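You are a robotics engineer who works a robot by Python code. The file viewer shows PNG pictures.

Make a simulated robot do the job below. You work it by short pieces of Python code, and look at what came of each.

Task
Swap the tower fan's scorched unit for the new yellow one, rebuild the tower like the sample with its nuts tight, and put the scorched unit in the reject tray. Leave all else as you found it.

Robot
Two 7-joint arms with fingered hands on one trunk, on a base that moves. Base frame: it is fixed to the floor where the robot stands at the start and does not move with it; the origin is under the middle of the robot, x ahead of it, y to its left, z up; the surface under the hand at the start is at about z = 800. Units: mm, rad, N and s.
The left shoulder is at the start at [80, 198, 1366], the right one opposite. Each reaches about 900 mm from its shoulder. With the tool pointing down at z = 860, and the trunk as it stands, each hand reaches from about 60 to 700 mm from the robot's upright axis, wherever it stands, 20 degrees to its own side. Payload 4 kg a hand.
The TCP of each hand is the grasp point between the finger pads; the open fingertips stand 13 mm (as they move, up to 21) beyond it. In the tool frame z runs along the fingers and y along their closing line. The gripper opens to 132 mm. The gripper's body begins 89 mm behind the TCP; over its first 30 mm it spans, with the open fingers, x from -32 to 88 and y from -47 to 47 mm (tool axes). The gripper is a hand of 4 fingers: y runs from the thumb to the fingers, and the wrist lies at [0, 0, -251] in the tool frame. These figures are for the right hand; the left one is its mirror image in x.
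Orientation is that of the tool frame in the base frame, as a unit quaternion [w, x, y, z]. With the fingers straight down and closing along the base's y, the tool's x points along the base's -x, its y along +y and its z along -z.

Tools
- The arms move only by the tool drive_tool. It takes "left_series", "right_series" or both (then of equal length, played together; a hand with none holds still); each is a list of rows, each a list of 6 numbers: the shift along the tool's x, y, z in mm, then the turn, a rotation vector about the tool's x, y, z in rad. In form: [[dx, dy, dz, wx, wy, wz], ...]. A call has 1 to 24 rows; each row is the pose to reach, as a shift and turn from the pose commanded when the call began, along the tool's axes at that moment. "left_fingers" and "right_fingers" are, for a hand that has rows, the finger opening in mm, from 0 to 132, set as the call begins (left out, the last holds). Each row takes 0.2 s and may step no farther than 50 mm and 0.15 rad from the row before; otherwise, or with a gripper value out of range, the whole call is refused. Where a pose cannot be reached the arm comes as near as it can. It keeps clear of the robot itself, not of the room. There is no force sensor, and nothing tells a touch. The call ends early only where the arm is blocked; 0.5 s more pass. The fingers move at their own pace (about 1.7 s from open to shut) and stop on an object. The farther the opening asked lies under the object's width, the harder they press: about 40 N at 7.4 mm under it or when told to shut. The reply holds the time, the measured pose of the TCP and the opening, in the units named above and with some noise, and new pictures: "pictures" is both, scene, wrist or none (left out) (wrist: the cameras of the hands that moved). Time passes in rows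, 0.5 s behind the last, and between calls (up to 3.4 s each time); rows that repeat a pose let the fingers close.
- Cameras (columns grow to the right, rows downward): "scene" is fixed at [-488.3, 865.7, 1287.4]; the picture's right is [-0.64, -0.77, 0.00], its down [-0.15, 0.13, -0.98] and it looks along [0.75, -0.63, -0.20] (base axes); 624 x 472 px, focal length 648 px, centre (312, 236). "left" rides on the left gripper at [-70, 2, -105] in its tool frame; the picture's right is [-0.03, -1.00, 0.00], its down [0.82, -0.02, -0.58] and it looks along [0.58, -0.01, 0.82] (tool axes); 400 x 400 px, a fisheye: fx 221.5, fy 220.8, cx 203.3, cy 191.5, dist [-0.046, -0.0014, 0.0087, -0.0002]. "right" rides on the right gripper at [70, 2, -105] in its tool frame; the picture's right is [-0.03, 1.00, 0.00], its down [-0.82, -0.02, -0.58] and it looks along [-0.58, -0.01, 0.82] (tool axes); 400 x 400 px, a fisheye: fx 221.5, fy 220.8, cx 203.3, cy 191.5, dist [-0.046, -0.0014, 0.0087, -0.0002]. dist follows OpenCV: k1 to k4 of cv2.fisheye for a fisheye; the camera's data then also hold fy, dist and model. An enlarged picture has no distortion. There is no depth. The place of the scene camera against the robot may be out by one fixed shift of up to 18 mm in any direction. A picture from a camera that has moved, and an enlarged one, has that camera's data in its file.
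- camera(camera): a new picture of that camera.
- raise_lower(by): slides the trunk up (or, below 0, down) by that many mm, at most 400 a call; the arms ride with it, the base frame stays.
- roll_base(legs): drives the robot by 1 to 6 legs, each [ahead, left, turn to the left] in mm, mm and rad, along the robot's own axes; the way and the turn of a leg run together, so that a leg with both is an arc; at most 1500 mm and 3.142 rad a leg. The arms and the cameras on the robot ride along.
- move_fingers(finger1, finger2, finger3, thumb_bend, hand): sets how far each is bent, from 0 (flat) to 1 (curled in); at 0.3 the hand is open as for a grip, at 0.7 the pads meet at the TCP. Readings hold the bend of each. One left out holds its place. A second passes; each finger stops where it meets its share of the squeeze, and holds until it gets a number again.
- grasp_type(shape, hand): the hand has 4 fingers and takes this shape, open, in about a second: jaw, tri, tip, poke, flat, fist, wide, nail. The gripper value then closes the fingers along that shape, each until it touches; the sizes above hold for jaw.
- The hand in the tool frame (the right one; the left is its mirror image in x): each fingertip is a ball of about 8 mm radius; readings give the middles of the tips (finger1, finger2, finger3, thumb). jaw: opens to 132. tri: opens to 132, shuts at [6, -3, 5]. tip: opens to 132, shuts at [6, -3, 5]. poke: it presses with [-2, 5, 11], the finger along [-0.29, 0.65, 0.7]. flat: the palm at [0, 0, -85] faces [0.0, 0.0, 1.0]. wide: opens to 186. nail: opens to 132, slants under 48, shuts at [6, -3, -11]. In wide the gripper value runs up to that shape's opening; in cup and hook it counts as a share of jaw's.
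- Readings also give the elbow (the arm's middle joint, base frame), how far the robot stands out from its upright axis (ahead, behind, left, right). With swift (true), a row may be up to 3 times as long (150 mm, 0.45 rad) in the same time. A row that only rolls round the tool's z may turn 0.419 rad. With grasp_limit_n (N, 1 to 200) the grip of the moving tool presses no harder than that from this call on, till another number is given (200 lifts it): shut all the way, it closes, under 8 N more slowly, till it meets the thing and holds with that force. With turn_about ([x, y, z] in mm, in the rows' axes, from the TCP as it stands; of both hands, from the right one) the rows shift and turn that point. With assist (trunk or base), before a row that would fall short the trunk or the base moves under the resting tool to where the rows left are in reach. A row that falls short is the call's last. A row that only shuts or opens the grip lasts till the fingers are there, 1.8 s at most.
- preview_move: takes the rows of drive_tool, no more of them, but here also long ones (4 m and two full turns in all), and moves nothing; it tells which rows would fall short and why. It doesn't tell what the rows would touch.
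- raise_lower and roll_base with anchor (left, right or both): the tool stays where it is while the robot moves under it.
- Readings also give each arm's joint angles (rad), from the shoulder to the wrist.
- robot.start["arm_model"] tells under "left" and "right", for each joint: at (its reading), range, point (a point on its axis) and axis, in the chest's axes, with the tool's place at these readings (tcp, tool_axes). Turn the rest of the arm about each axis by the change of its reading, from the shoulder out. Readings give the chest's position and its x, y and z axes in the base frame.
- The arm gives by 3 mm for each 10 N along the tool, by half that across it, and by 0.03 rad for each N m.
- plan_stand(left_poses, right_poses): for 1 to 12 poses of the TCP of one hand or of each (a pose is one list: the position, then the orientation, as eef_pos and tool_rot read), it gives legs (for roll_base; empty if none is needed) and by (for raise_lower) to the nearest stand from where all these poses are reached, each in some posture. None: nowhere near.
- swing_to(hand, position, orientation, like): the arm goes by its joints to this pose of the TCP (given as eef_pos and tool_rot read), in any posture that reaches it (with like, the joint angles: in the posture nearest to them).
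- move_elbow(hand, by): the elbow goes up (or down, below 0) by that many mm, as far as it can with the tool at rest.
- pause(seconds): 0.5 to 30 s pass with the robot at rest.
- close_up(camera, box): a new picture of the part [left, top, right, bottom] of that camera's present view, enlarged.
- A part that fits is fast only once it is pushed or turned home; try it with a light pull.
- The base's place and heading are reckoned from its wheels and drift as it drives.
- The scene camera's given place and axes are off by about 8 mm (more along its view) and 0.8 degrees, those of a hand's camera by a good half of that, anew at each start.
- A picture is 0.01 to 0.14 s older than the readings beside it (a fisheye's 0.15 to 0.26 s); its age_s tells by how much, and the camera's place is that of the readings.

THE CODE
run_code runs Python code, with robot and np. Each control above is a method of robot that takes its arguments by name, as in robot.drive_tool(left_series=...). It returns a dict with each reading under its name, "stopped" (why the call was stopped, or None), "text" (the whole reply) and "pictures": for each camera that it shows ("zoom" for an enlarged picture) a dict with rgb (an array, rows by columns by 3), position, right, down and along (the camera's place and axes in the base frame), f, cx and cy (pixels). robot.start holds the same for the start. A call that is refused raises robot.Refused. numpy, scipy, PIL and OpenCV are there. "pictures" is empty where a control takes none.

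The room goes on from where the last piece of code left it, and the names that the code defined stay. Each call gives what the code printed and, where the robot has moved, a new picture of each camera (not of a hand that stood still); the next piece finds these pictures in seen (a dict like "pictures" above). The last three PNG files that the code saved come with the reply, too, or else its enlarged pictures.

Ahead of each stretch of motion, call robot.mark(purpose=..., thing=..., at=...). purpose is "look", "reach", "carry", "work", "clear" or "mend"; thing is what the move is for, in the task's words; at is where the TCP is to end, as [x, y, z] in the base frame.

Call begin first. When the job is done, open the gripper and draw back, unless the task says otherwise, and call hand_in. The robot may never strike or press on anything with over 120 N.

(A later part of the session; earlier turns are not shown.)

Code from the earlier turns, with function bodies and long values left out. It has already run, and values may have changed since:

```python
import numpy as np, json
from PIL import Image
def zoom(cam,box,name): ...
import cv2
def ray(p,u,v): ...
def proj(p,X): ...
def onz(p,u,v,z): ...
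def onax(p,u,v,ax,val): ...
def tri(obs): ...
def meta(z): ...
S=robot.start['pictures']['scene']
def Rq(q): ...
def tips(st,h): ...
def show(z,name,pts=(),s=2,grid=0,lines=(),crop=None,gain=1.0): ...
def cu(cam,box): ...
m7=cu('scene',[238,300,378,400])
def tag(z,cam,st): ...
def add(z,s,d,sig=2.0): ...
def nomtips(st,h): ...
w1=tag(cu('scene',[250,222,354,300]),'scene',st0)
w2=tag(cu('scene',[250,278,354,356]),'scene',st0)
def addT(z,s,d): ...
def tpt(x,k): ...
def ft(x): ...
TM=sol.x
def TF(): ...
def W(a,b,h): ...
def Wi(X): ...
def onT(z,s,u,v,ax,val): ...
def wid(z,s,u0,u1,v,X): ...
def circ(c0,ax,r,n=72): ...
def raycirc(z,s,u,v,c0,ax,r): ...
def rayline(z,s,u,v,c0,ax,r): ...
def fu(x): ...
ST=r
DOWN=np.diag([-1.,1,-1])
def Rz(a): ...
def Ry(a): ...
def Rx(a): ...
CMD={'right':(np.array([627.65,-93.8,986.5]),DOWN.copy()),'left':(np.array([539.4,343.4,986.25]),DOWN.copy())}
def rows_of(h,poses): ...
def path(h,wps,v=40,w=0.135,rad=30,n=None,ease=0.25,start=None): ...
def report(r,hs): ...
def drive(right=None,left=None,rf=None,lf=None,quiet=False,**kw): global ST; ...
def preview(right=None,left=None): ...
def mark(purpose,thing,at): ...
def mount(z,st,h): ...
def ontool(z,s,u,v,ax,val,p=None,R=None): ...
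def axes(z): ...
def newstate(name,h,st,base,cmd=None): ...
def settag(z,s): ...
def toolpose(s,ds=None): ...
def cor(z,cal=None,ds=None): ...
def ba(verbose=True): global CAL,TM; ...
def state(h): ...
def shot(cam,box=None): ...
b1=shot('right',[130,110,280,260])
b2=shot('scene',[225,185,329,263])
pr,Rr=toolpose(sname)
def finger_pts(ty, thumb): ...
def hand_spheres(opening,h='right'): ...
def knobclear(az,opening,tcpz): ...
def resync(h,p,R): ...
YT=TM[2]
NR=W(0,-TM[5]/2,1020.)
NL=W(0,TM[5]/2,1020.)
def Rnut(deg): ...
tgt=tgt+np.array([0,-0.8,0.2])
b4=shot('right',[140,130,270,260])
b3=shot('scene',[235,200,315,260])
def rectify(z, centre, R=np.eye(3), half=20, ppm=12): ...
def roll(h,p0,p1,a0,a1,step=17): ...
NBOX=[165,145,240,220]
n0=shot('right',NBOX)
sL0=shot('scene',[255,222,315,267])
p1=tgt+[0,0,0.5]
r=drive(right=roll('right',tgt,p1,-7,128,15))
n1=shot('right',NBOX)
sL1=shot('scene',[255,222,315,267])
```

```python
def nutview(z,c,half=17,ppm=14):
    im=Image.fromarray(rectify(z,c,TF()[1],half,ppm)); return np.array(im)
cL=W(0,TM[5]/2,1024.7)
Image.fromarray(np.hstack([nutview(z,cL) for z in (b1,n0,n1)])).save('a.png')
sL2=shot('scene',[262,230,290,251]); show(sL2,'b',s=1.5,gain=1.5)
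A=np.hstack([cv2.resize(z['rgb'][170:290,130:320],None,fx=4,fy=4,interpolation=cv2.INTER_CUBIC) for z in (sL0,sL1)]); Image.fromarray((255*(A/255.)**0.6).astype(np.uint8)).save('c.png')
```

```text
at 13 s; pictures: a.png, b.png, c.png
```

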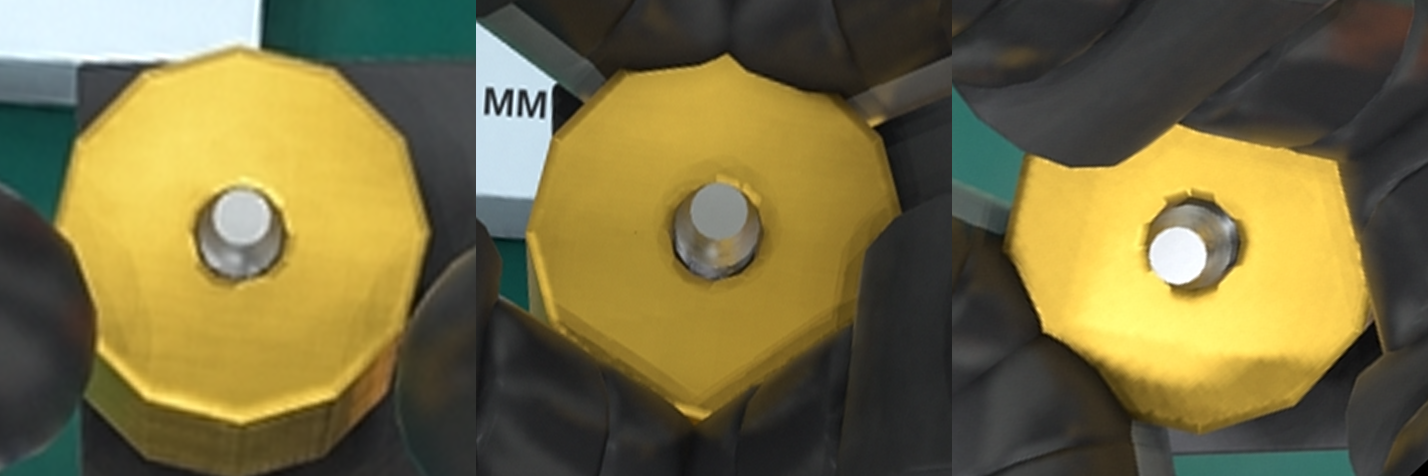

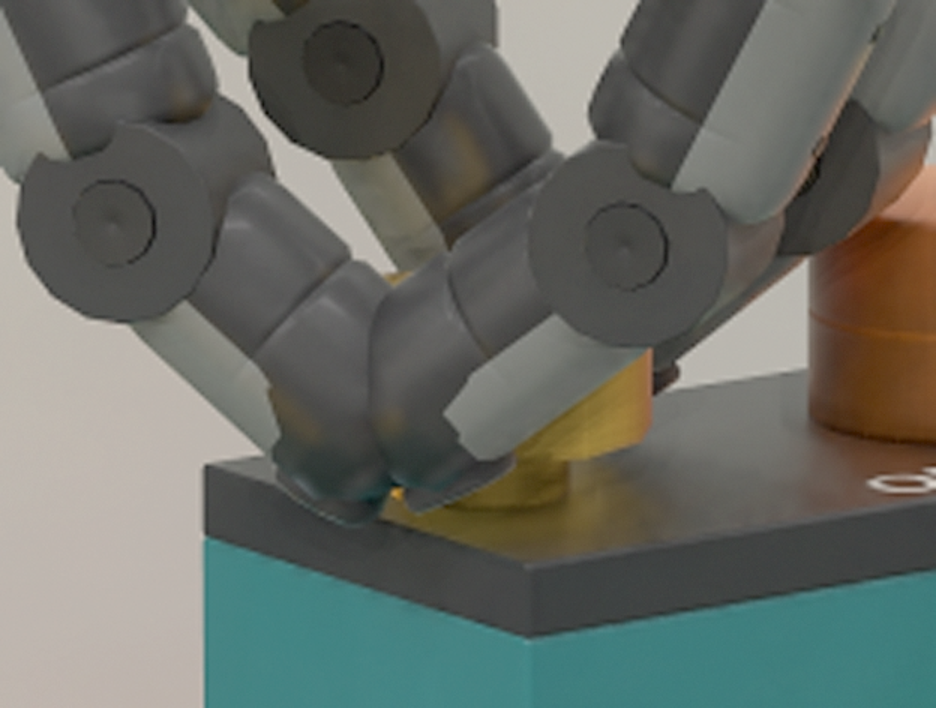

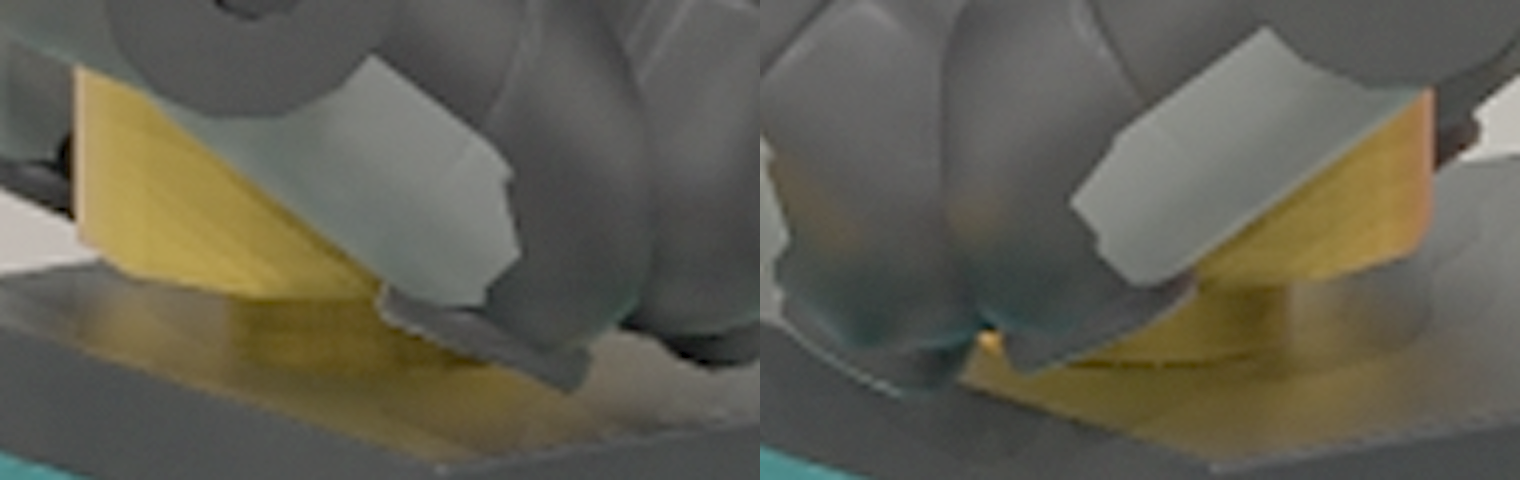

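```python
azs=np.arange(-180,181,15)
for op,z in [(-8,1026.5),(-8,1028),(12,1033),(12,1035)]:
    print(op,z,np.array([knobclear(np.radians(a),op,z) for a in azs]).min())
p2=p1+[0,0,1.2]
r=drive(right=roll('right',p1,p2,128,248,20)); print(r['right_fingertips'],r['right_bend'],r['clock'])
n2=shot('right',NBOX); sL2=shot('scene',[255,222,315,267])
Image.fromarray(np.hstack([n1['rgb'],n2['rgb']])).resize((1400,700),Image.BICUBIC).save('a.png')
A=np.hstack([cv2.resize(z['rgb'][150:290,130:320],None,fx=4,fy=4,interpolation=cv2.INTER_CUBIC) for z in (sL1,sL2)]); Image.fromarray((255*(A/255.)**0.6).astype(np.uint8)).save('c.png')
```

```text
-8 1026.5 1.4497171945542657
-8 1028 2.4755667994108848
12 1033 1.1442934136290273
12 1035 2.3881355691977095
right cmd [ 452.7  154.5 1028.2] err [-0.8  0.8 -0.5] rot err [0.002, 0.001, 0.009] grip 0.0 j [-0.759, 0.246, 1.405, 0.188, 2.285, 2.325, -2.833]
[[17.9, 3.8, 4.9], [-18.2, 0.8, 4.2], [-18.0, -4.7, 4.5], [19.8, -1.8, 4.7]] [0.72, 0.73, 0.71, 0.7] 15.1
at 15 s; pictures: scene, right, a.png, c.png
```

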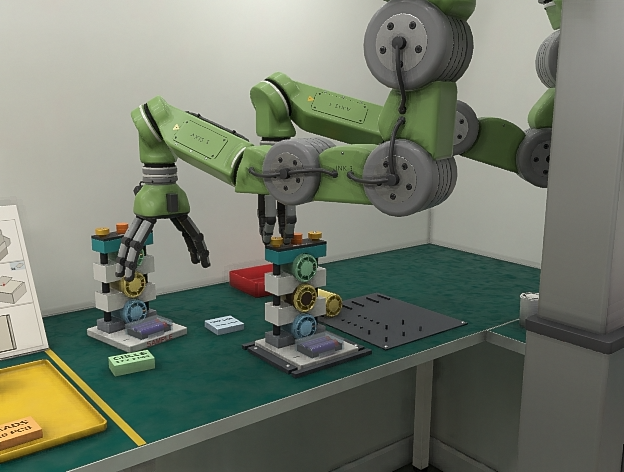

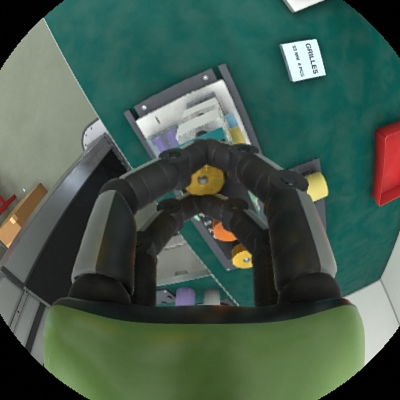

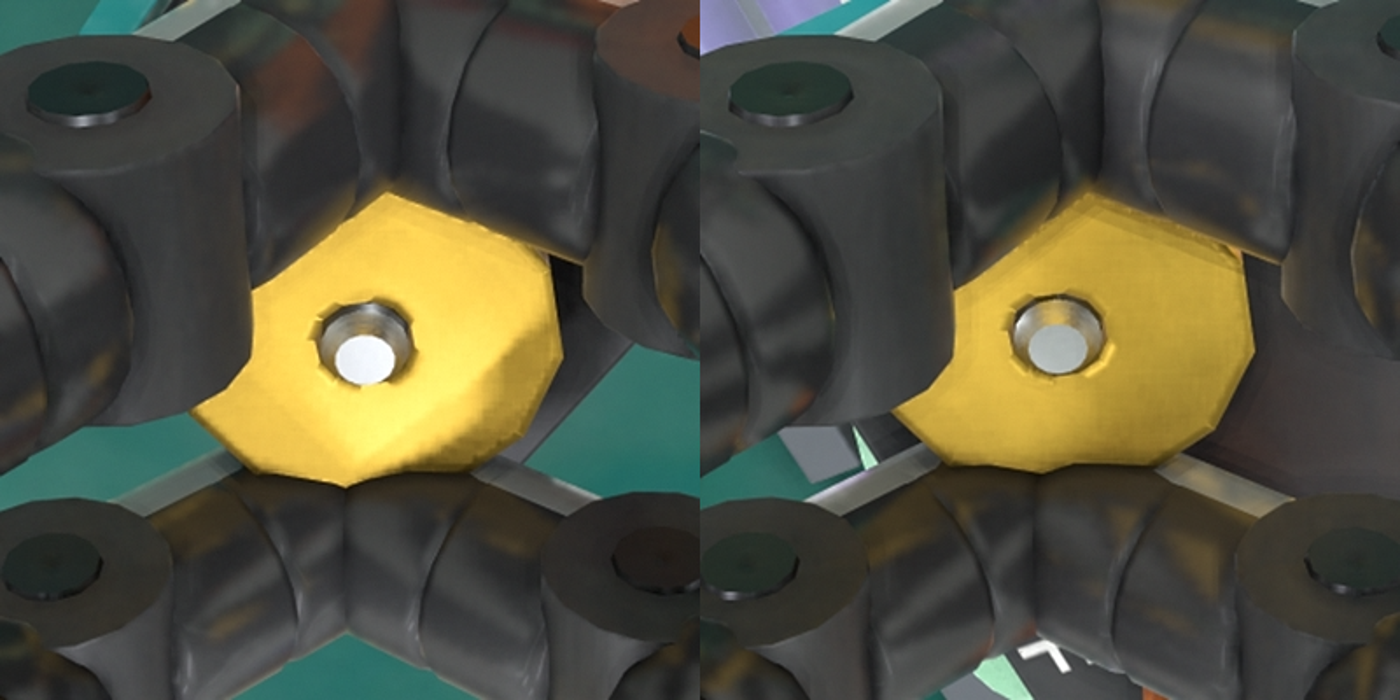

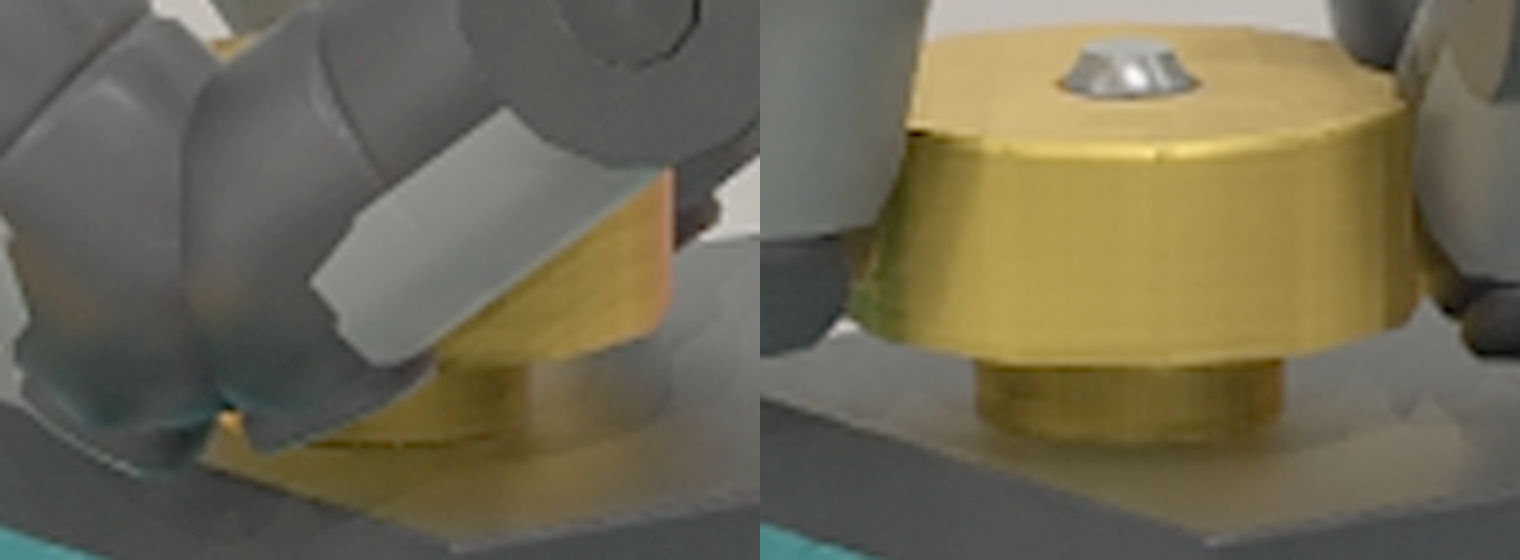

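```python
def zfront(z,u,v,cen,r):
    # height where the ray meets the near side of an upright cylinder
    o,d=ray(cor(z),u,v); a=o[:2]-cen[:2]; b=d[:2]; A=b@b; B=2*a@b; C=a@a-r*r
    t=(-B-np.sqrt(max(B*B-4*A*C,0)))/(2*A); return (o+t*d)[2]
def nutprofile(z,cen,r=13.1,z0=1008,z1=1045):
    # brightness/yellowness along the front line of the nut, by height
    c=cor(z); d=c['position'][:2]-cen[:2]; d/=np.linalg.norm(d); e=np.array([-d[1],d[0]]); hs=np.arange(z0,z1,0.05); acc=0
    for a in np.radians(np.linspace(-25,25,21)):
        q=cen[:2]+r*(np.cos(a)*d+np.sin(a)*e); uv=np.array([proj(c,[q[0],q[1],h]) for h in hs],np.float32)-.5
        acc=acc+cv2.remap(z['rgb'].astype(np.float32),uv[:,0:1].copy(),uv[:,1:2].copy(),cv2.INTER_LINEAR)[:,0]
    return hs,acc/21
def nutbottom(z,cen):
    hs,pr_=nutprofile(z,cen); y=pr_[:,0]+pr_[:,1]; g=np.convolve(np.gradient(y),np.ones(5)/5,'same')
    m=(hs>1012.5); k=np.argsort(-g*m); out=[]
    for i in k:
        if all(abs(hs[i]-o[0])>1 for o in out): out.append((round(float(hs[i]),2),round(float(g[i]),1)))
        if len(out)==3: break
    return out
for z in (w1,b2,sL2): print(nutbottom(z,NL),nutbottom(z,NR) if z is not sL2 else '')
sL2=shot('scene',[255,222,315,267]); print(nutbottom(sL2,NL)); print(ST['chest position'],ST['trunk travel left (down, up)'],ST['left_eef_pos'])
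```

```text
[(1024.15, 22.1), (1014.7, 12.3), (1027.7, 10.1)] [(1024.15, 16.7), (1027.55, 14.8), (1014.6, 10.3)]
[(1024.15, 20.0), (1014.7, 14.7), (1027.85, 8.1)] [(1024.25, 14.8), (1027.55, 13.4), (1014.6, 9.1)]
[(1015.3, 14.7), (1024.75, 14.5), (1030.65, 3.4)] 
[(1015.3, 14.7), (1024.75, 14.3), (1030.65, 3.4)]
[2.9, 1.7, 1348.0] [-772.0, 68.0] [539.3, 343.6, 986.0]
at 15 s; pictures: 082_zoom.png
```

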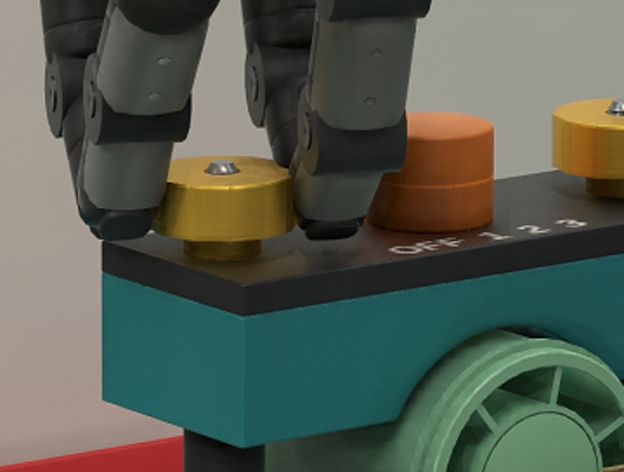

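```python
YAW={'right':248.}
def windback(h,xy,zg,a1,zlift,op=16):
    a0=YAW[h]; p0=CMD[h][0]; s=np.sign(a1-a0); up=np.array([xy[0],xy[1],zlift]); dn=np.array([xy[0],xy[1],zg])
    ps=[(p0+(up-p0)*0.5,Rnut(a0)),(up,Rnut(a0+7*s))]
    n=int(np.ceil((abs(a1-a0)-14)/23.5))
    ps+=[(up,Rnut(a)) for a in np.linspace(a0+7*s,a1-7*s,n+1)[1:]]
    ps+=[(up+(dn-up)*0.5,Rnut(a1)),(dn,Rnut(a1))]
    r=drive(**{h:ps,h[0]+'f':op},quiet=True); YAW[h]=a1; return r
def stroke(h,a1,dz,step=23,force=25,quiet=False):
    a0=YAW[h]; p0=CMD[h][0].copy()
    ps=[(p0,Rnut(a0))]+roll(h,p0,p0+[0,0,dz],a0,a1,step)
    r=drive(**{h:ps,h[0]+'f':0},grasp_limit_n=force,quiet=quiet); YAW[h]=a1; return r
xyL=np.array([452.7,154.6])
r=windback('right',xyL,1027.3,-80,1035.5); report(r,['right'])
s_=shot('scene',[255,222,315,267]); print(nutbottom(s_,NL))
n3=shot('right',NBOX)
r=stroke('right',248,1.8); print(r['right_fingertips'],r['clock'])
n4=shot('right',NBOX); sL3=shot('scene',[255,222,315,267]); print(nutbottom(sL3,NL))
Image.fromarray(np.hstack([n3['rgb'],n4['rgb']])).resize((1200,600),Image.BICUBIC).save('a.png')
Image.fromarray(np.hstack([s_['rgb'],sL3['rgb']])).save('b.png')
```

```text
right cmd [ 452.7  154.6 1027.3] err [ 0.1  2.2 -0.3] rot err [0.0, -0.003, 0.002] grip 16.2 j [-0.761, 0.283, 1.021, 0.707, 2.004, 2.684, 2.621]
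[(1016.4, 3.8), (1018.5, 1.2), (1039.75, 1.0)]
right cmd [ 452.7  154.6 1029.1] err [-1.   1.1 -1.5] rot err [0.002, 0.004, 0.002] grip 0.1 j [-0.759, 0.267, 1.456, 0.082, 2.323, 2.271, -2.791]
[[18.8, 4.1, 5.0], [-18.0, 4.3, 4.7], [-17.7, -3.3, 3.6], [19.0, -2.0, 4.4]] 23.6
[(1025.7, 12.1), (1016.15, 11.5), (1029.35, 5.1)]
at 24 s; pictures: scene, a.png, b.png
```

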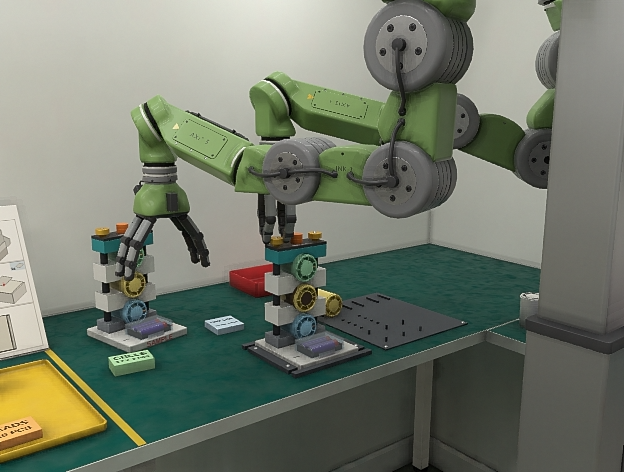

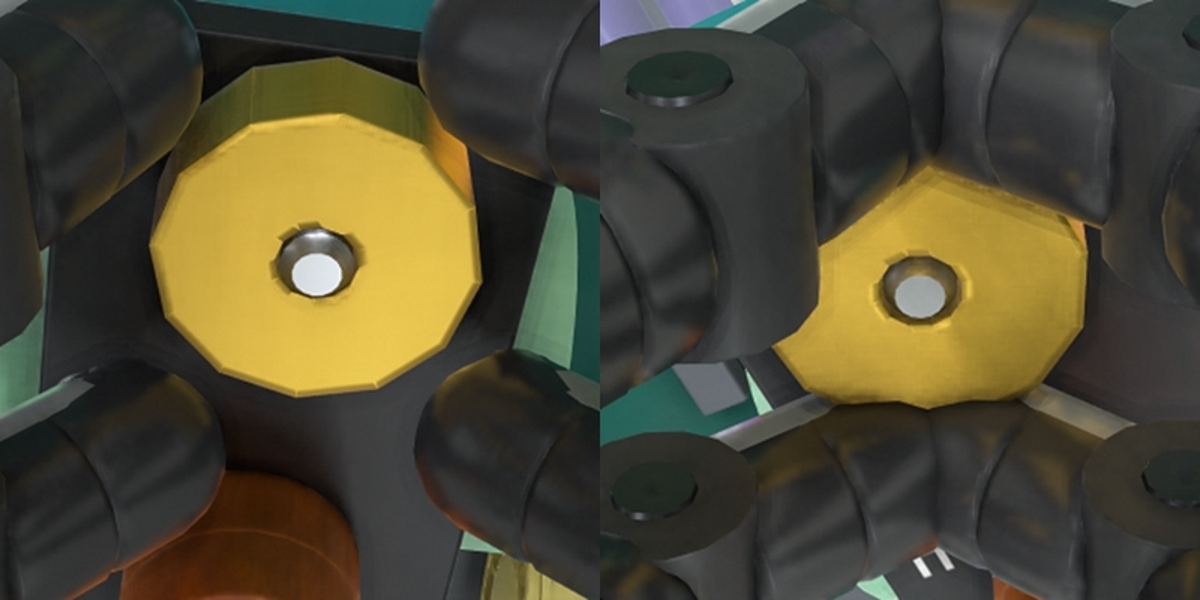

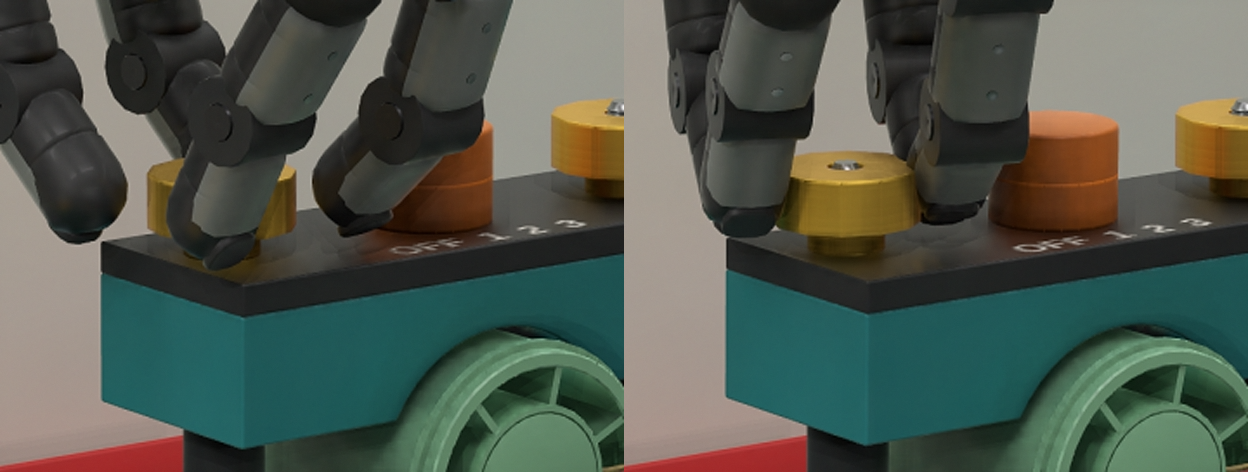

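```python
def match(A,B,u,v,h=14,s=10):
    a=cv2.cvtColor(A['rgb'],cv2.COLOR_RGB2GRAY).astype(np.float32); b=cv2.cvtColor(B['rgb'],cv2.COLOR_RGB2GRAY).astype(np.float32)
    u=int(u);v=int(v); t=a[v-h:v+h,u-h:u+h]; y0=max(v-h-s,0); x0=max(u-h-s,0); w=b[y0:v+h+s,x0:u+h+s]
    m=cv2.matchTemplate(w,t,cv2.TM_CCOEFF_NORMED); j,i=np.unravel_index(m.argmax(),m.shape)
    def sub(l,c,r): return 0.5*(l-r)/(l-2*c+r) if (l-2*c+r)!=0 else 0
    di=sub(m[j,i-1],m[j,i],m[j,i+1]) if 0<i<m.shape[1]-1 else 0; dj=sub(m[j-1,i],m[j,i],m[j+1,i]) if 0<j<m.shape[0]-1 else 0
    return np.array([i+di+x0-(u-h),j+dj+y0-(v-h)]),m.max()
W1B=[250,222,354,300]; W2B=[250,278,354,356]; M7B=[238,300,378,400]
w1o=dict(w1);w2o=dict(w2)
def towercheck():
    A=shot('scene',W1B);B=shot('scene',W2B);C=shot('scene',M7B)
    for nm,ref,cur,uv,k in [('cap nl top',w1,A,(338,345),3.2),('cap nl bot',w1,A,(339,520),3.2),('cap nr',w1,A,(919,412),3.1),('rod R tip',w1,A,(782,124),3.1),('green',w1,A,(780,545),3.2),('upper nl',w1,A,(340,681),3.2),('upper nr',w1,A,(917,567),3.1),('mid unit',w2,B,(775,232),3.2),('lower nl',w2,B,(342,378),3.1),('blue',w2,B,(770,580),3.1),('grey nl',w2,B,(344,736),3.1),('base fl',m7,C,(157,392),2.3),('base nl',m7,C,(563,607),2.4),('base nr',m7,C,(1070,452),2.3),('jig',m7,C,(444,611),2.4)]:
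        d,q=match(ref,cur,uv[0]/2,uv[1]/2); print(f'{nm:11s} right {d[0]/k:5.2f} up {-d[1]/k:5.2f}  q {q:.2f}')
    return A,B,C
A,B,C=towercheck(); show(A,'a',s=1.5)
```

```text
cap nl top  right  0.40 up  0.88  q 0.92
cap nl bot  right -0.08 up  0.88  q 0.98
cap nr      right -0.59 up -0.09  q 0.98
rod R tip   right -0.54 up  0.02  q 0.76
green       right -0.38 up  0.15  q 0.92
upper nl    right -0.20 up  0.60  q 0.93
upper nr    right -0.78 up -0.06  q 0.97
mid unit    right -0.63 up  0.08  q 0.96
lower nl    right -0.43 up  0.27  q 0.92
blue        right -0.74 up -0.05  q 0.91
grey nl     right -0.64 up -0.05  q 0.91
base fl     right -0.28 up -0.11  q 0.98
base nl     right -0.03 up -0.03  q 1.00
base nr     right -0.06 up -0.00  q 0.98
jig         right  0.00 up  0.02  q 0.99
at 24 s; pictures: a.png
```

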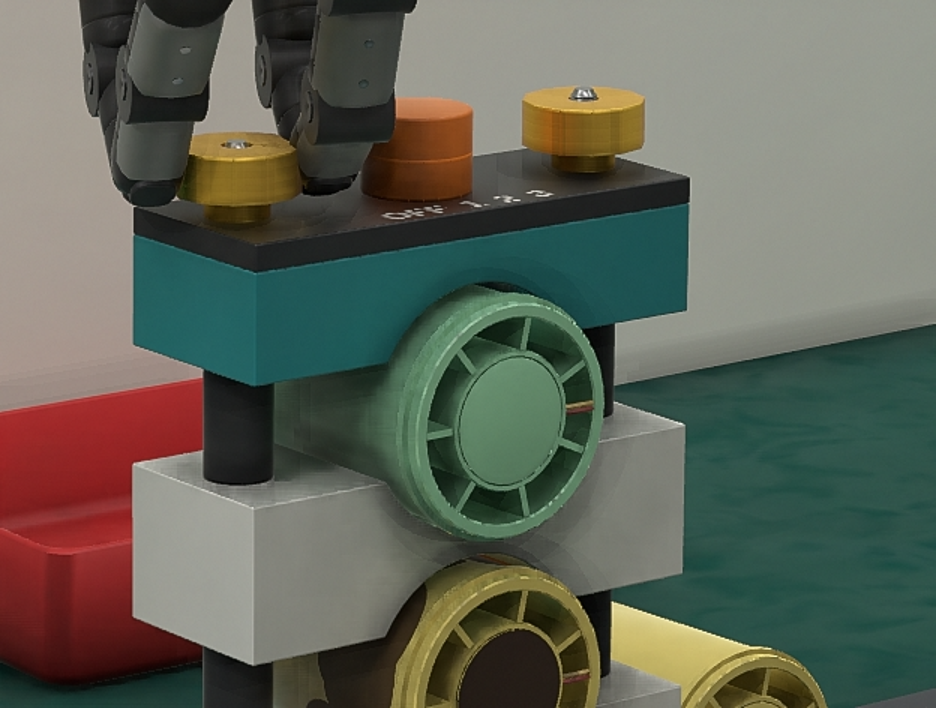

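```python
xyL=np.array([452.6,155.0])
r=windback('right',xyL,1028.2,-88,1036.3); report(r,['right'])
r=stroke('right',252,1.5); print(r['right_fingertips'],r['clock'])
n4=shot('right',NBOX); sL3=shot('scene',[255,222,315,267]); print(nutbottom(sL3,NL))
Image.fromarray(np.hstack([np.array(Image.fromarray(n4['rgb']).resize((472,472))),sL3['rgb']])).save('b.png')
```

```text
right cmd [ 452.6  155.  1028.2] err [-0.5  0.9  0. ] rot err [-0.0, 0.003, -0.001] grip 16.9 j [-0.759, 0.3, 0.984, 0.749, 1.939, 2.763, 2.693]
right cmd [ 452.6  155.  1029.7] err [-0.1 -0.3 -1.2] rot err [0.003, -0.0, 0.004] grip 0.1 j [-0.759, 0.251, 1.424, 0.164, 2.286, 2.321, -2.896]
[[18.0, 3.5, 2.8], [-18.4, 4.2, 4.2], [-19.2, -3.2, 2.4], [18.6, -3.7, 2.6]] 32.3
[(1026.5, 12.3), (1017.0, 8.6), (1030.2, 5.3)]
at 32 s; pictures: scene, right, b.png
```

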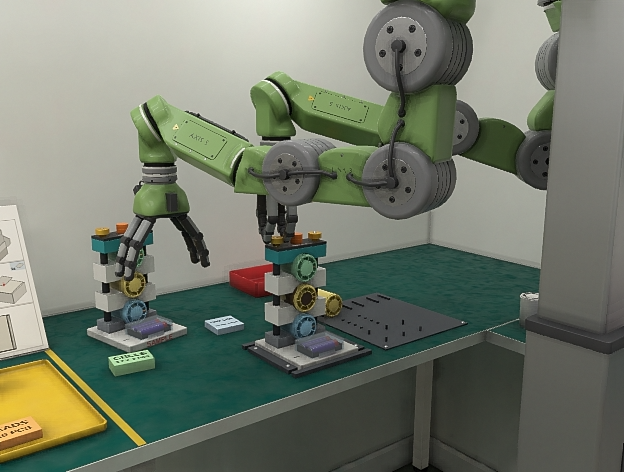

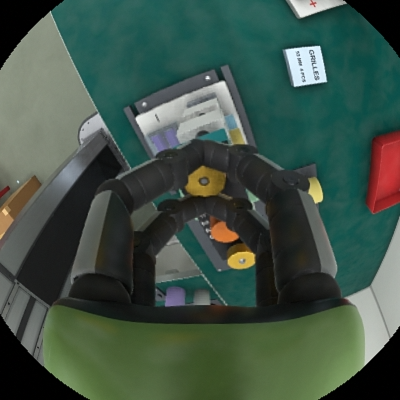

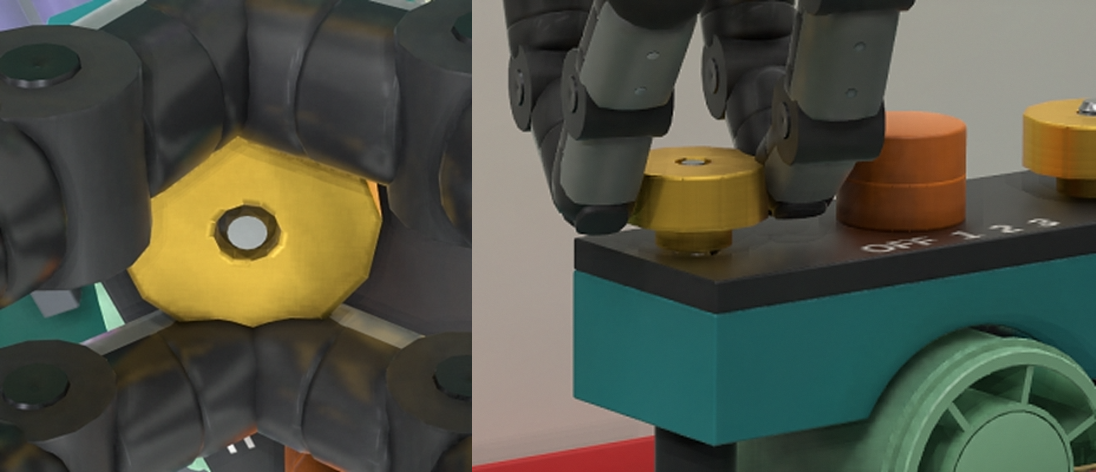

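```python
xyL=np.array([452.5,154.7])
r=windback('right',xyL,1029.1,-90,1036.5); report(r,['right'])
r=stroke('right',252,1.7); print(r['right_fingertips'],r['clock'])
n4=shot('right',NBOX); sL3=shot('scene',[255,222,315,267]); print(nutbottom(sL3,NL))
Image.fromarray(np.hstack([np.array(Image.fromarray(n4['rgb']).resize((472,472))),sL3['rgb']])).save('b.png')
```

```text
right cmd [ 452.5  154.7 1029.1] err [-0.2  0.6  0.4] rot err [0.004, 0.001, 0.002] grip 16.7 j [-0.759, 0.29, 0.99, 0.752, 1.962, 2.738, 2.747]
right cmd [ 452.5  154.7 1030.8] err [ 0.1  0.5 -1.2] rot err [0.0, 0.0, 0.007] grip 0.2 j [-0.763, 0.274, 1.494, 0.021, 2.339, 2.238, -2.843]
[[18.1, 4.3, 5.0], [-18.2, 0.8, 1.1], [-17.9, -5.6, 4.3], [19.6, -1.7, 3.1]] 41.0
[(1027.4, 13.8), (1030.9, 6.9), (1017.95, 6.1)]
at 41 s; pictures: scene, b.png
```

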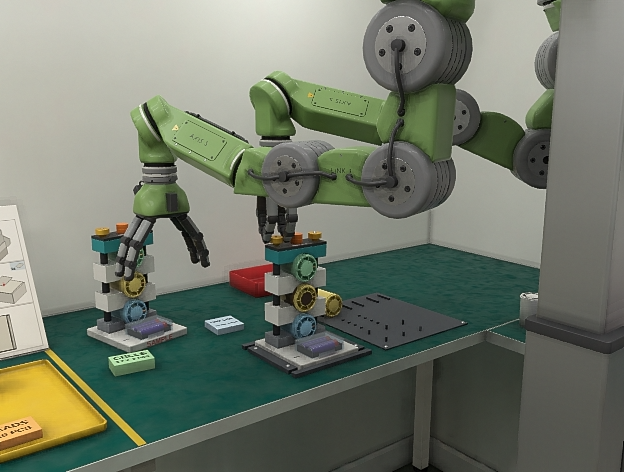

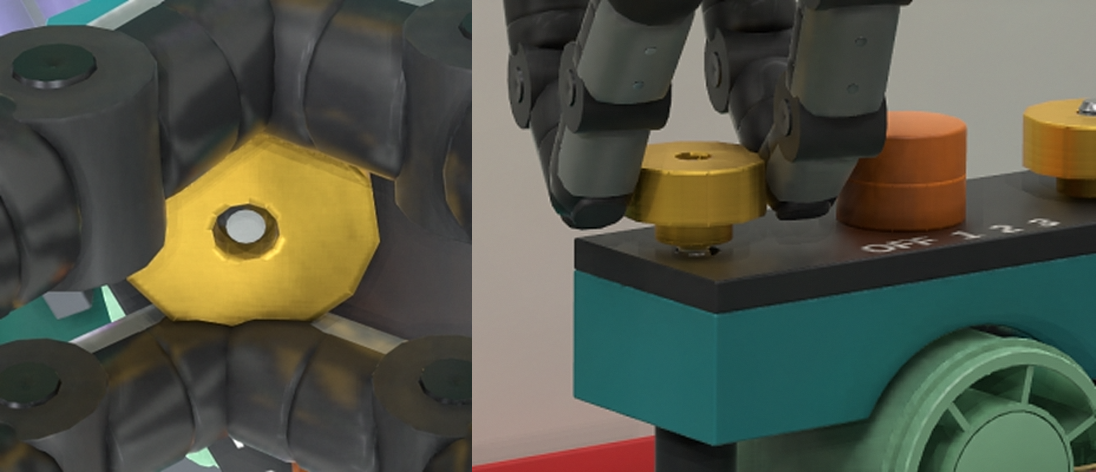

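```python
def cycle(h,xy,cen,zg,a0,a1,dz,zl=None,pic=True):
    r=windback(h,xy,zg,a0,zl or zg+7); 
    r=stroke(h,a1,dz)
    u=proj(cor(S),cen+[0,0,8]); box=[int(u[0]-24),int(u[1]-20),int(u[0]+36),int(u[1]+25)]
    s_=shot('scene',box); nb=nutbottom(s_,cen); print(r[h+'_fingertips'],r['clock'],nb)
    if pic: n_=shot(h,NBOX); Image.fromarray(np.hstack([np.array(Image.fromarray(n_['rgb']).resize((472,472))),s_['rgb']])).save('b.png')
    return nb
cycle('right',xyL,NL,1030.0,-90,252,1.9)
```

```text
right cmd [ 452.5  154.7 1031.9] err [ 0.2  0.2 -1.5] rot err [-0.0, -0.003, 0.007] grip 0.0 j [-0.761, 0.251, 1.403, 0.199, 2.262, 2.351, -2.916]
[[17.7, 3.5, 3.7], [-17.6, 0.4, 3.0], [-18.0, -5.6, 3.6], [18.8, -1.6, 2.4]] 49.3 [(1029.15, 14.5), (1032.95, 5.7), (1019.7, 5.3)]
at 49 s; pictures: scene, b.png
```

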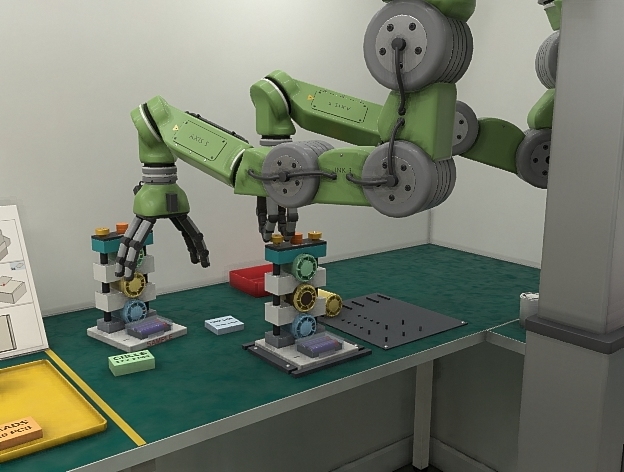

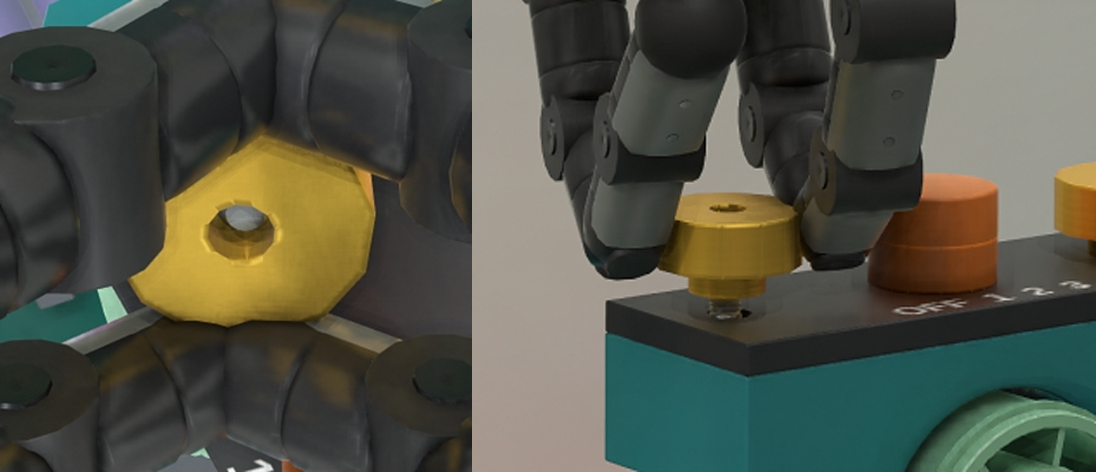

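```python
mark('carry','left nut',[440,-150,819.5])
p=CMD['right'][0]
r=drive(right=[(p+[0,0,3],Rnut(252)),(p+[0,0,6],Rnut(252))])
s_=shot('scene',[255,218,315,263]); print(nutbottom(s_,NL)); A,B,C=towercheck(); show(s_,'b',s=1)
```

```text
right cmd [ 452.5  154.7 1037.9] err [-0.5  0.2 -0.5] rot err [-0.003, 0.0, -0.001] grip 0.0 j [-0.761, 0.269, 1.403, 0.209, 2.227, 2.403, -2.948]
[(1036.05, 12.7), (1039.7, 6.9), (1019.6, 4.7)]
cap nl top  right  0.74 up  0.68  q 0.86
cap nl bot  right  0.03 up  0.73  q 0.98
cap nr      right -0.58 up -0.13  q 0.98
rod R tip   right -0.62 up -0.00  q 0.78
green       right -0.35 up  0.07  q 0.95
upper nl    right -0.20 up  0.53  q 0.90
upper nr    right -0.79 up -0.07  q 0.96
mid unit    right -0.58 up  0.02  q 0.96
lower nl    right -0.26 up  0.12  q 0.93
blue        right -0.71 up -0.10  q 0.89
grey nl     right -0.58 up -0.22  q 0.91
base fl     right -0.56 up -0.28  q 0.97
base nl     right  0.12 up -0.10  q 1.00
base nr     right -0.04 up -0.01  q 0.98
jig         right  0.01 up  0.01  q 0.99
at 50 s; pictures: scene, right, b.png
```

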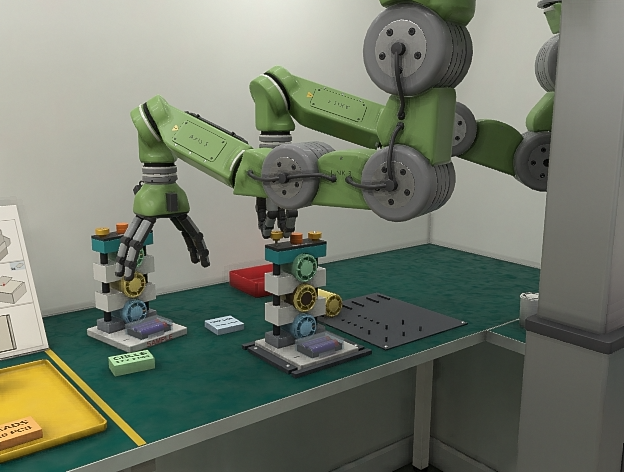

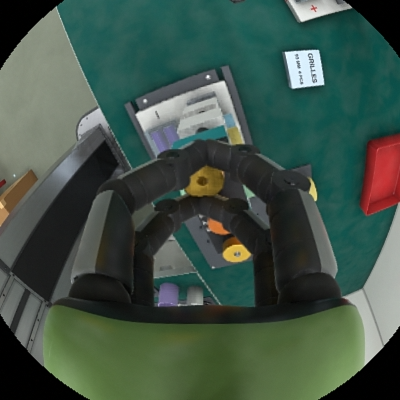

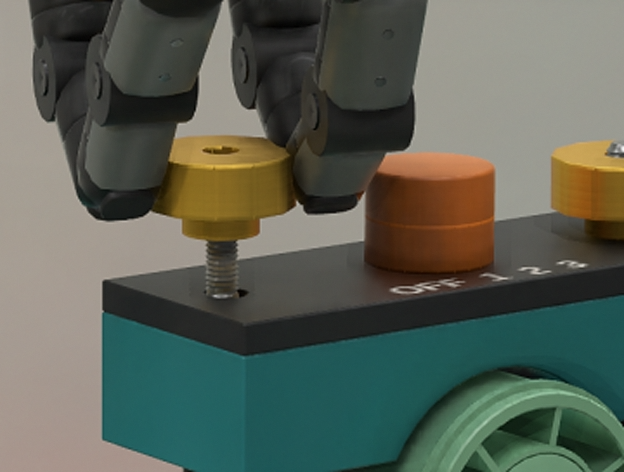

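```python
PNL=np.array([400.,-195,819.3])
mark('carry','left nut',PNL)
p=CMD['right'][0]
ps=path('right',[(p+[0,0,28],Rnut(250)),([425,-40,1060],Rnut(185)),([PNL[0],PNL[1],880],Rnut(100)),(PNL+[0,0,8],Rnut(90))],rad=[12,80,30],w=0.14)
print(len(ps),np.array([q[0] for q in ps]).round(0).tolist()); preview(right=ps[:24])
```

```text
24 [[452.0, 155.0, 1053.0], [452.0, 150.0, 1064.0], [450.0, 135.0, 1065.0], [447.0, 118.0, 1065.0], [444.0, 97.0, 1064.0], [441.0, 73.0, 1063.0], [437.0, 48.0, 1063.0], [434.0, 24.0, 1061.0], [431.0, 1.0, 1057.0], [428.0, -21.0, 1051.0], [425.0, -41.0, 1042.0], [422.0, -60.0, 1030.0], [419.0, -77.0, 1015.0], [416.0, -94.0, 998.0], [414.0, -109.0, 980.0], [411.0, -124.0, 962.0], [409.0, -140.0, 944.0], [406.0, -155.0, 927.0], [404.0, -169.0, 910.0], [402.0, -183.0, 893.0], [401.0, -192.0, 875.0], [400.0, -195.0, 859.0], [400.0, -195.0, 842.0], [400.0, -195.0, 827.0]]
right hand would fall short: row 8, 9, 10, 11, 12, 13 (row 8: joint 3, 6 at its end (1 is at the shoulder); short by 22.0 mm and 0.14 rad; another posture of the arm reaches the last pose; with assist the robot looks for a place from which the rows are in reach)
right fingertips at the last pose, as now bent (base frame): [[396.0, -212.0, 822.0], [400.0, -176.0, 824.0], [406.0, -176.0, 822.0], [402.0, -213.0, 824.0]]
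at 50 s; pictures: scene
```

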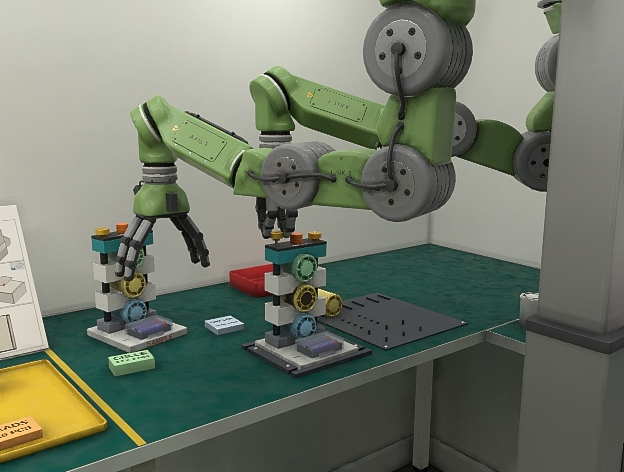

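```python
ps=path('right',[(p+[0,0,24],Rnut(250)),([480,-20,1058],Rnut(190)),([PNL[0]+10,PNL[1],890],Rnut(105)),(PNL+[0,0,8],Rnut(92))],rad=[10,70,30],w=0.14)
print(len(ps),np.array([q[0] for q in ps]).round(0).tolist()); preview(right=ps[:24])
```

```text
24 [[453.0, 155.0, 1053.0], [453.0, 149.0, 1061.0], [456.0, 134.0, 1061.0], [458.0, 117.0, 1061.0], [462.0, 97.0, 1061.0], [465.0, 75.0, 1060.0], [469.0, 51.0, 1060.0], [472.0, 27.0, 1058.0], [473.0, 5.0, 1053.0], [472.0, -16.0, 1046.0], [470.0, -36.0, 1036.0], [466.0, -54.0, 1024.0], [459.0, -71.0, 1009.0], [453.0, -88.0, 992.0], [446.0, -105.0, 976.0], [439.0, -122.0, 960.0], [432.0, -139.0, 944.0], [426.0, -156.0, 927.0], [419.0, -172.0, 912.0], [413.0, -186.0, 895.0], [408.0, -193.0, 877.0], [405.0, -195.0, 860.0], [402.0, -195.0, 841.0], [400.0, -195.0, 827.0]]
every row is in reach
right fingertips at the last pose, as now bent (base frame): [[396.0, -212.0, 822.0], [399.0, -176.0, 824.0], [405.0, -176.0, 822.0], [402.0, -213.0, 824.0]]
at 50 s; pictures: scene
```

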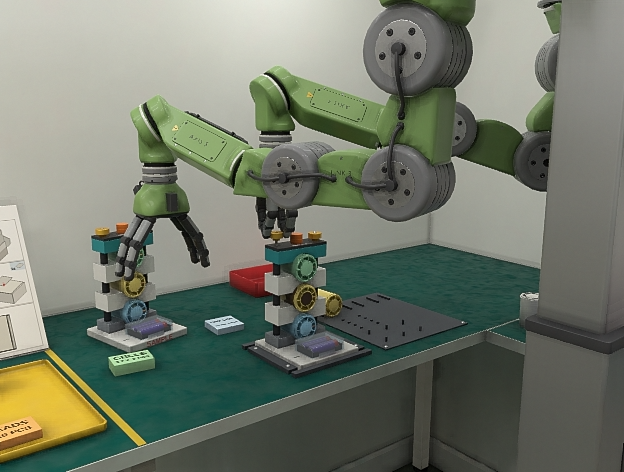

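```python
r=drive(right=ps); print(r['right_fingertips'])
def sbox(X,w=60):
    u=proj(cor(S),X); h=w*472/624; return [int(round(u[0]-w/2)),int(round(u[1]-h/2)),int(round(u[0]+w/2)),int(round(u[1]+h/2))]
s_=shot('scene',sbox(PNL,70)); 
show(cor(s_),'b',s=1.5,gain=1.4,pts=tips(ST,'right')+[[PNL[0],PNL[1],803.1]],lines=[circ(np.array(r['right_eef_pos'])-[0,0,16.1],np.array([1e-6,0,1]),6.9)])
```

```text
right cmd [ 400.  -195.   827.3] err [-0.3  1.9 -1.8] rot err [-0.004, 0.001, -0.001] grip 0.0 j [-0.012, -0.494, 0.843, 1.433, 2.346, 2.227, -0.784]
[[17.7, 3.5, 3.7], [-17.6, 0.4, 1.3], [-18.0, -5.6, 3.6], [18.8, -1.6, 2.4]]
at 56 s; pictures: scene, right, b.png
```

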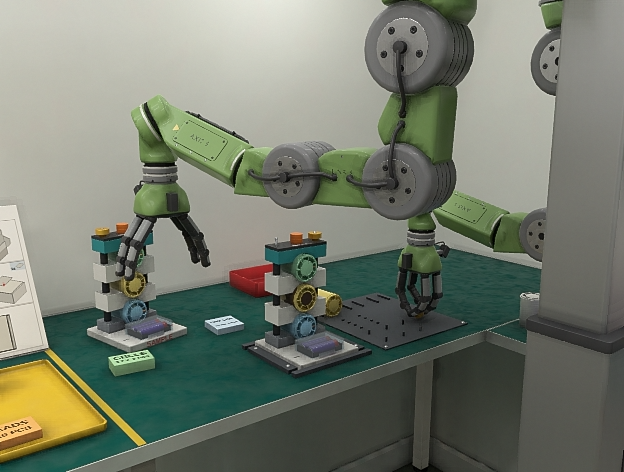

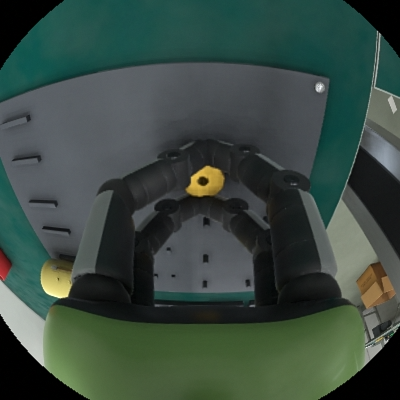

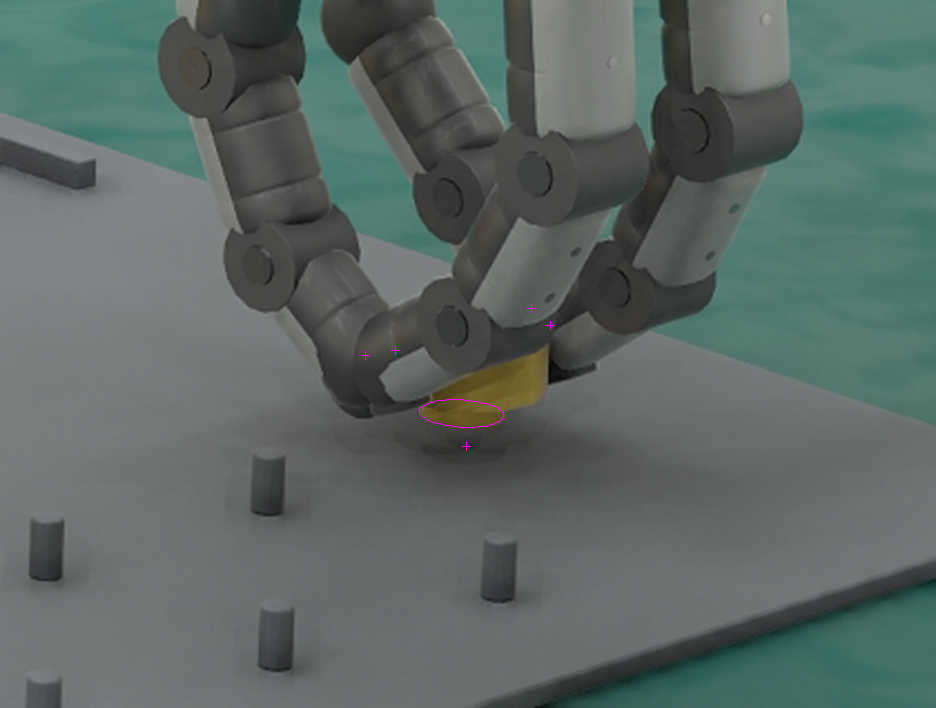

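```python
p=CMD['right'][0]
r=drive(right=[(p+[0,0,-3.5],Rnut(92)),(p+[0,0,-5.6],Rnut(92)),(p+[0,0,-6.6],Rnut(92))])
NLrest=(CMD['right'][0].copy(),np.array(r['right_eef_pos']))
p=CMD['right'][0]
mark('clear','left nut',p+[0,0,14])
r=drive(right=[(p,Rnut(92)),(p+[0,0,4],Rnut(92)),(p+[0,0,14],Rnut(92))],rf=17)
s_=shot('scene',sbox(PNL,70)); show(cor(s_),'b',s=1,gain=1.4)
nl_=shot('right',NBOX); show(nl_,'a',s=1.3)
ps=path('right',[([410,-190,890],Rnut(70)),([485,-50,1054],Rnut(-40)),([NR[0],NR[1],1048],Rnut(-100))],rad=[30,50],w=0.143,ease=0.1)
print(len(ps),np.array([q[0] for q in ps]).round(0).tolist()); preview(right=ps[:24])
```

```text
right cmd [ 400.  -195.   820.7] err [-0.1  2.2 -2.7] rot err [0.003, -0.006, 0.002] grip 0.0 j [-0.009, -0.487, 0.822, 1.435, 2.37, 2.197, -0.77]
right cmd [ 400.  -195.   834.7] err [-0.2  1.1 -1.9] rot err [0.003, -0.003, 0.002] grip 16.4 j [-0.01, -0.503, 0.86, 1.442, 2.337, 2.25, -0.799]
24 [[402.0, -194.0, 845.0], [405.0, -193.0, 861.0], [409.0, -189.0, 879.0], [413.0, -183.0, 895.0], [419.0, -172.0, 911.0], [425.0, -161.0, 924.0], [431.0, -150.0, 936.0], [437.0, -139.0, 949.0], [443.0, -128.0, 962.0], [449.0, -117.0, 975.0], [455.0, -107.0, 988.0], [461.0, -96.0, 1001.0], [466.0, -85.0, 1013.0], [472.0, -74.0, 1026.0], [475.0, -62.0, 1035.0], [477.0, -49.0, 1043.0], [477.0, -35.0, 1048.0], [475.0, -20.0, 1051.0], [471.0, -4.0, 1052.0], [466.0, 12.0, 1051.0], [461.0, 28.0, 1050.0], [456.0, 44.0, 1049.0], [452.0, 56.0, 1048.0], [450.0, 63.0, 1048.0]]
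every row is in reach
right fingertips at the last pose, as now bent (base frame): [[469.0, 78.0, 1043.0], [462.0, 43.0, 1043.0], [430.0, 49.0, 1043.0], [437.0, 85.0, 1043.0]]
at 58 s; pictures: scene, right, b.png, a.png
```

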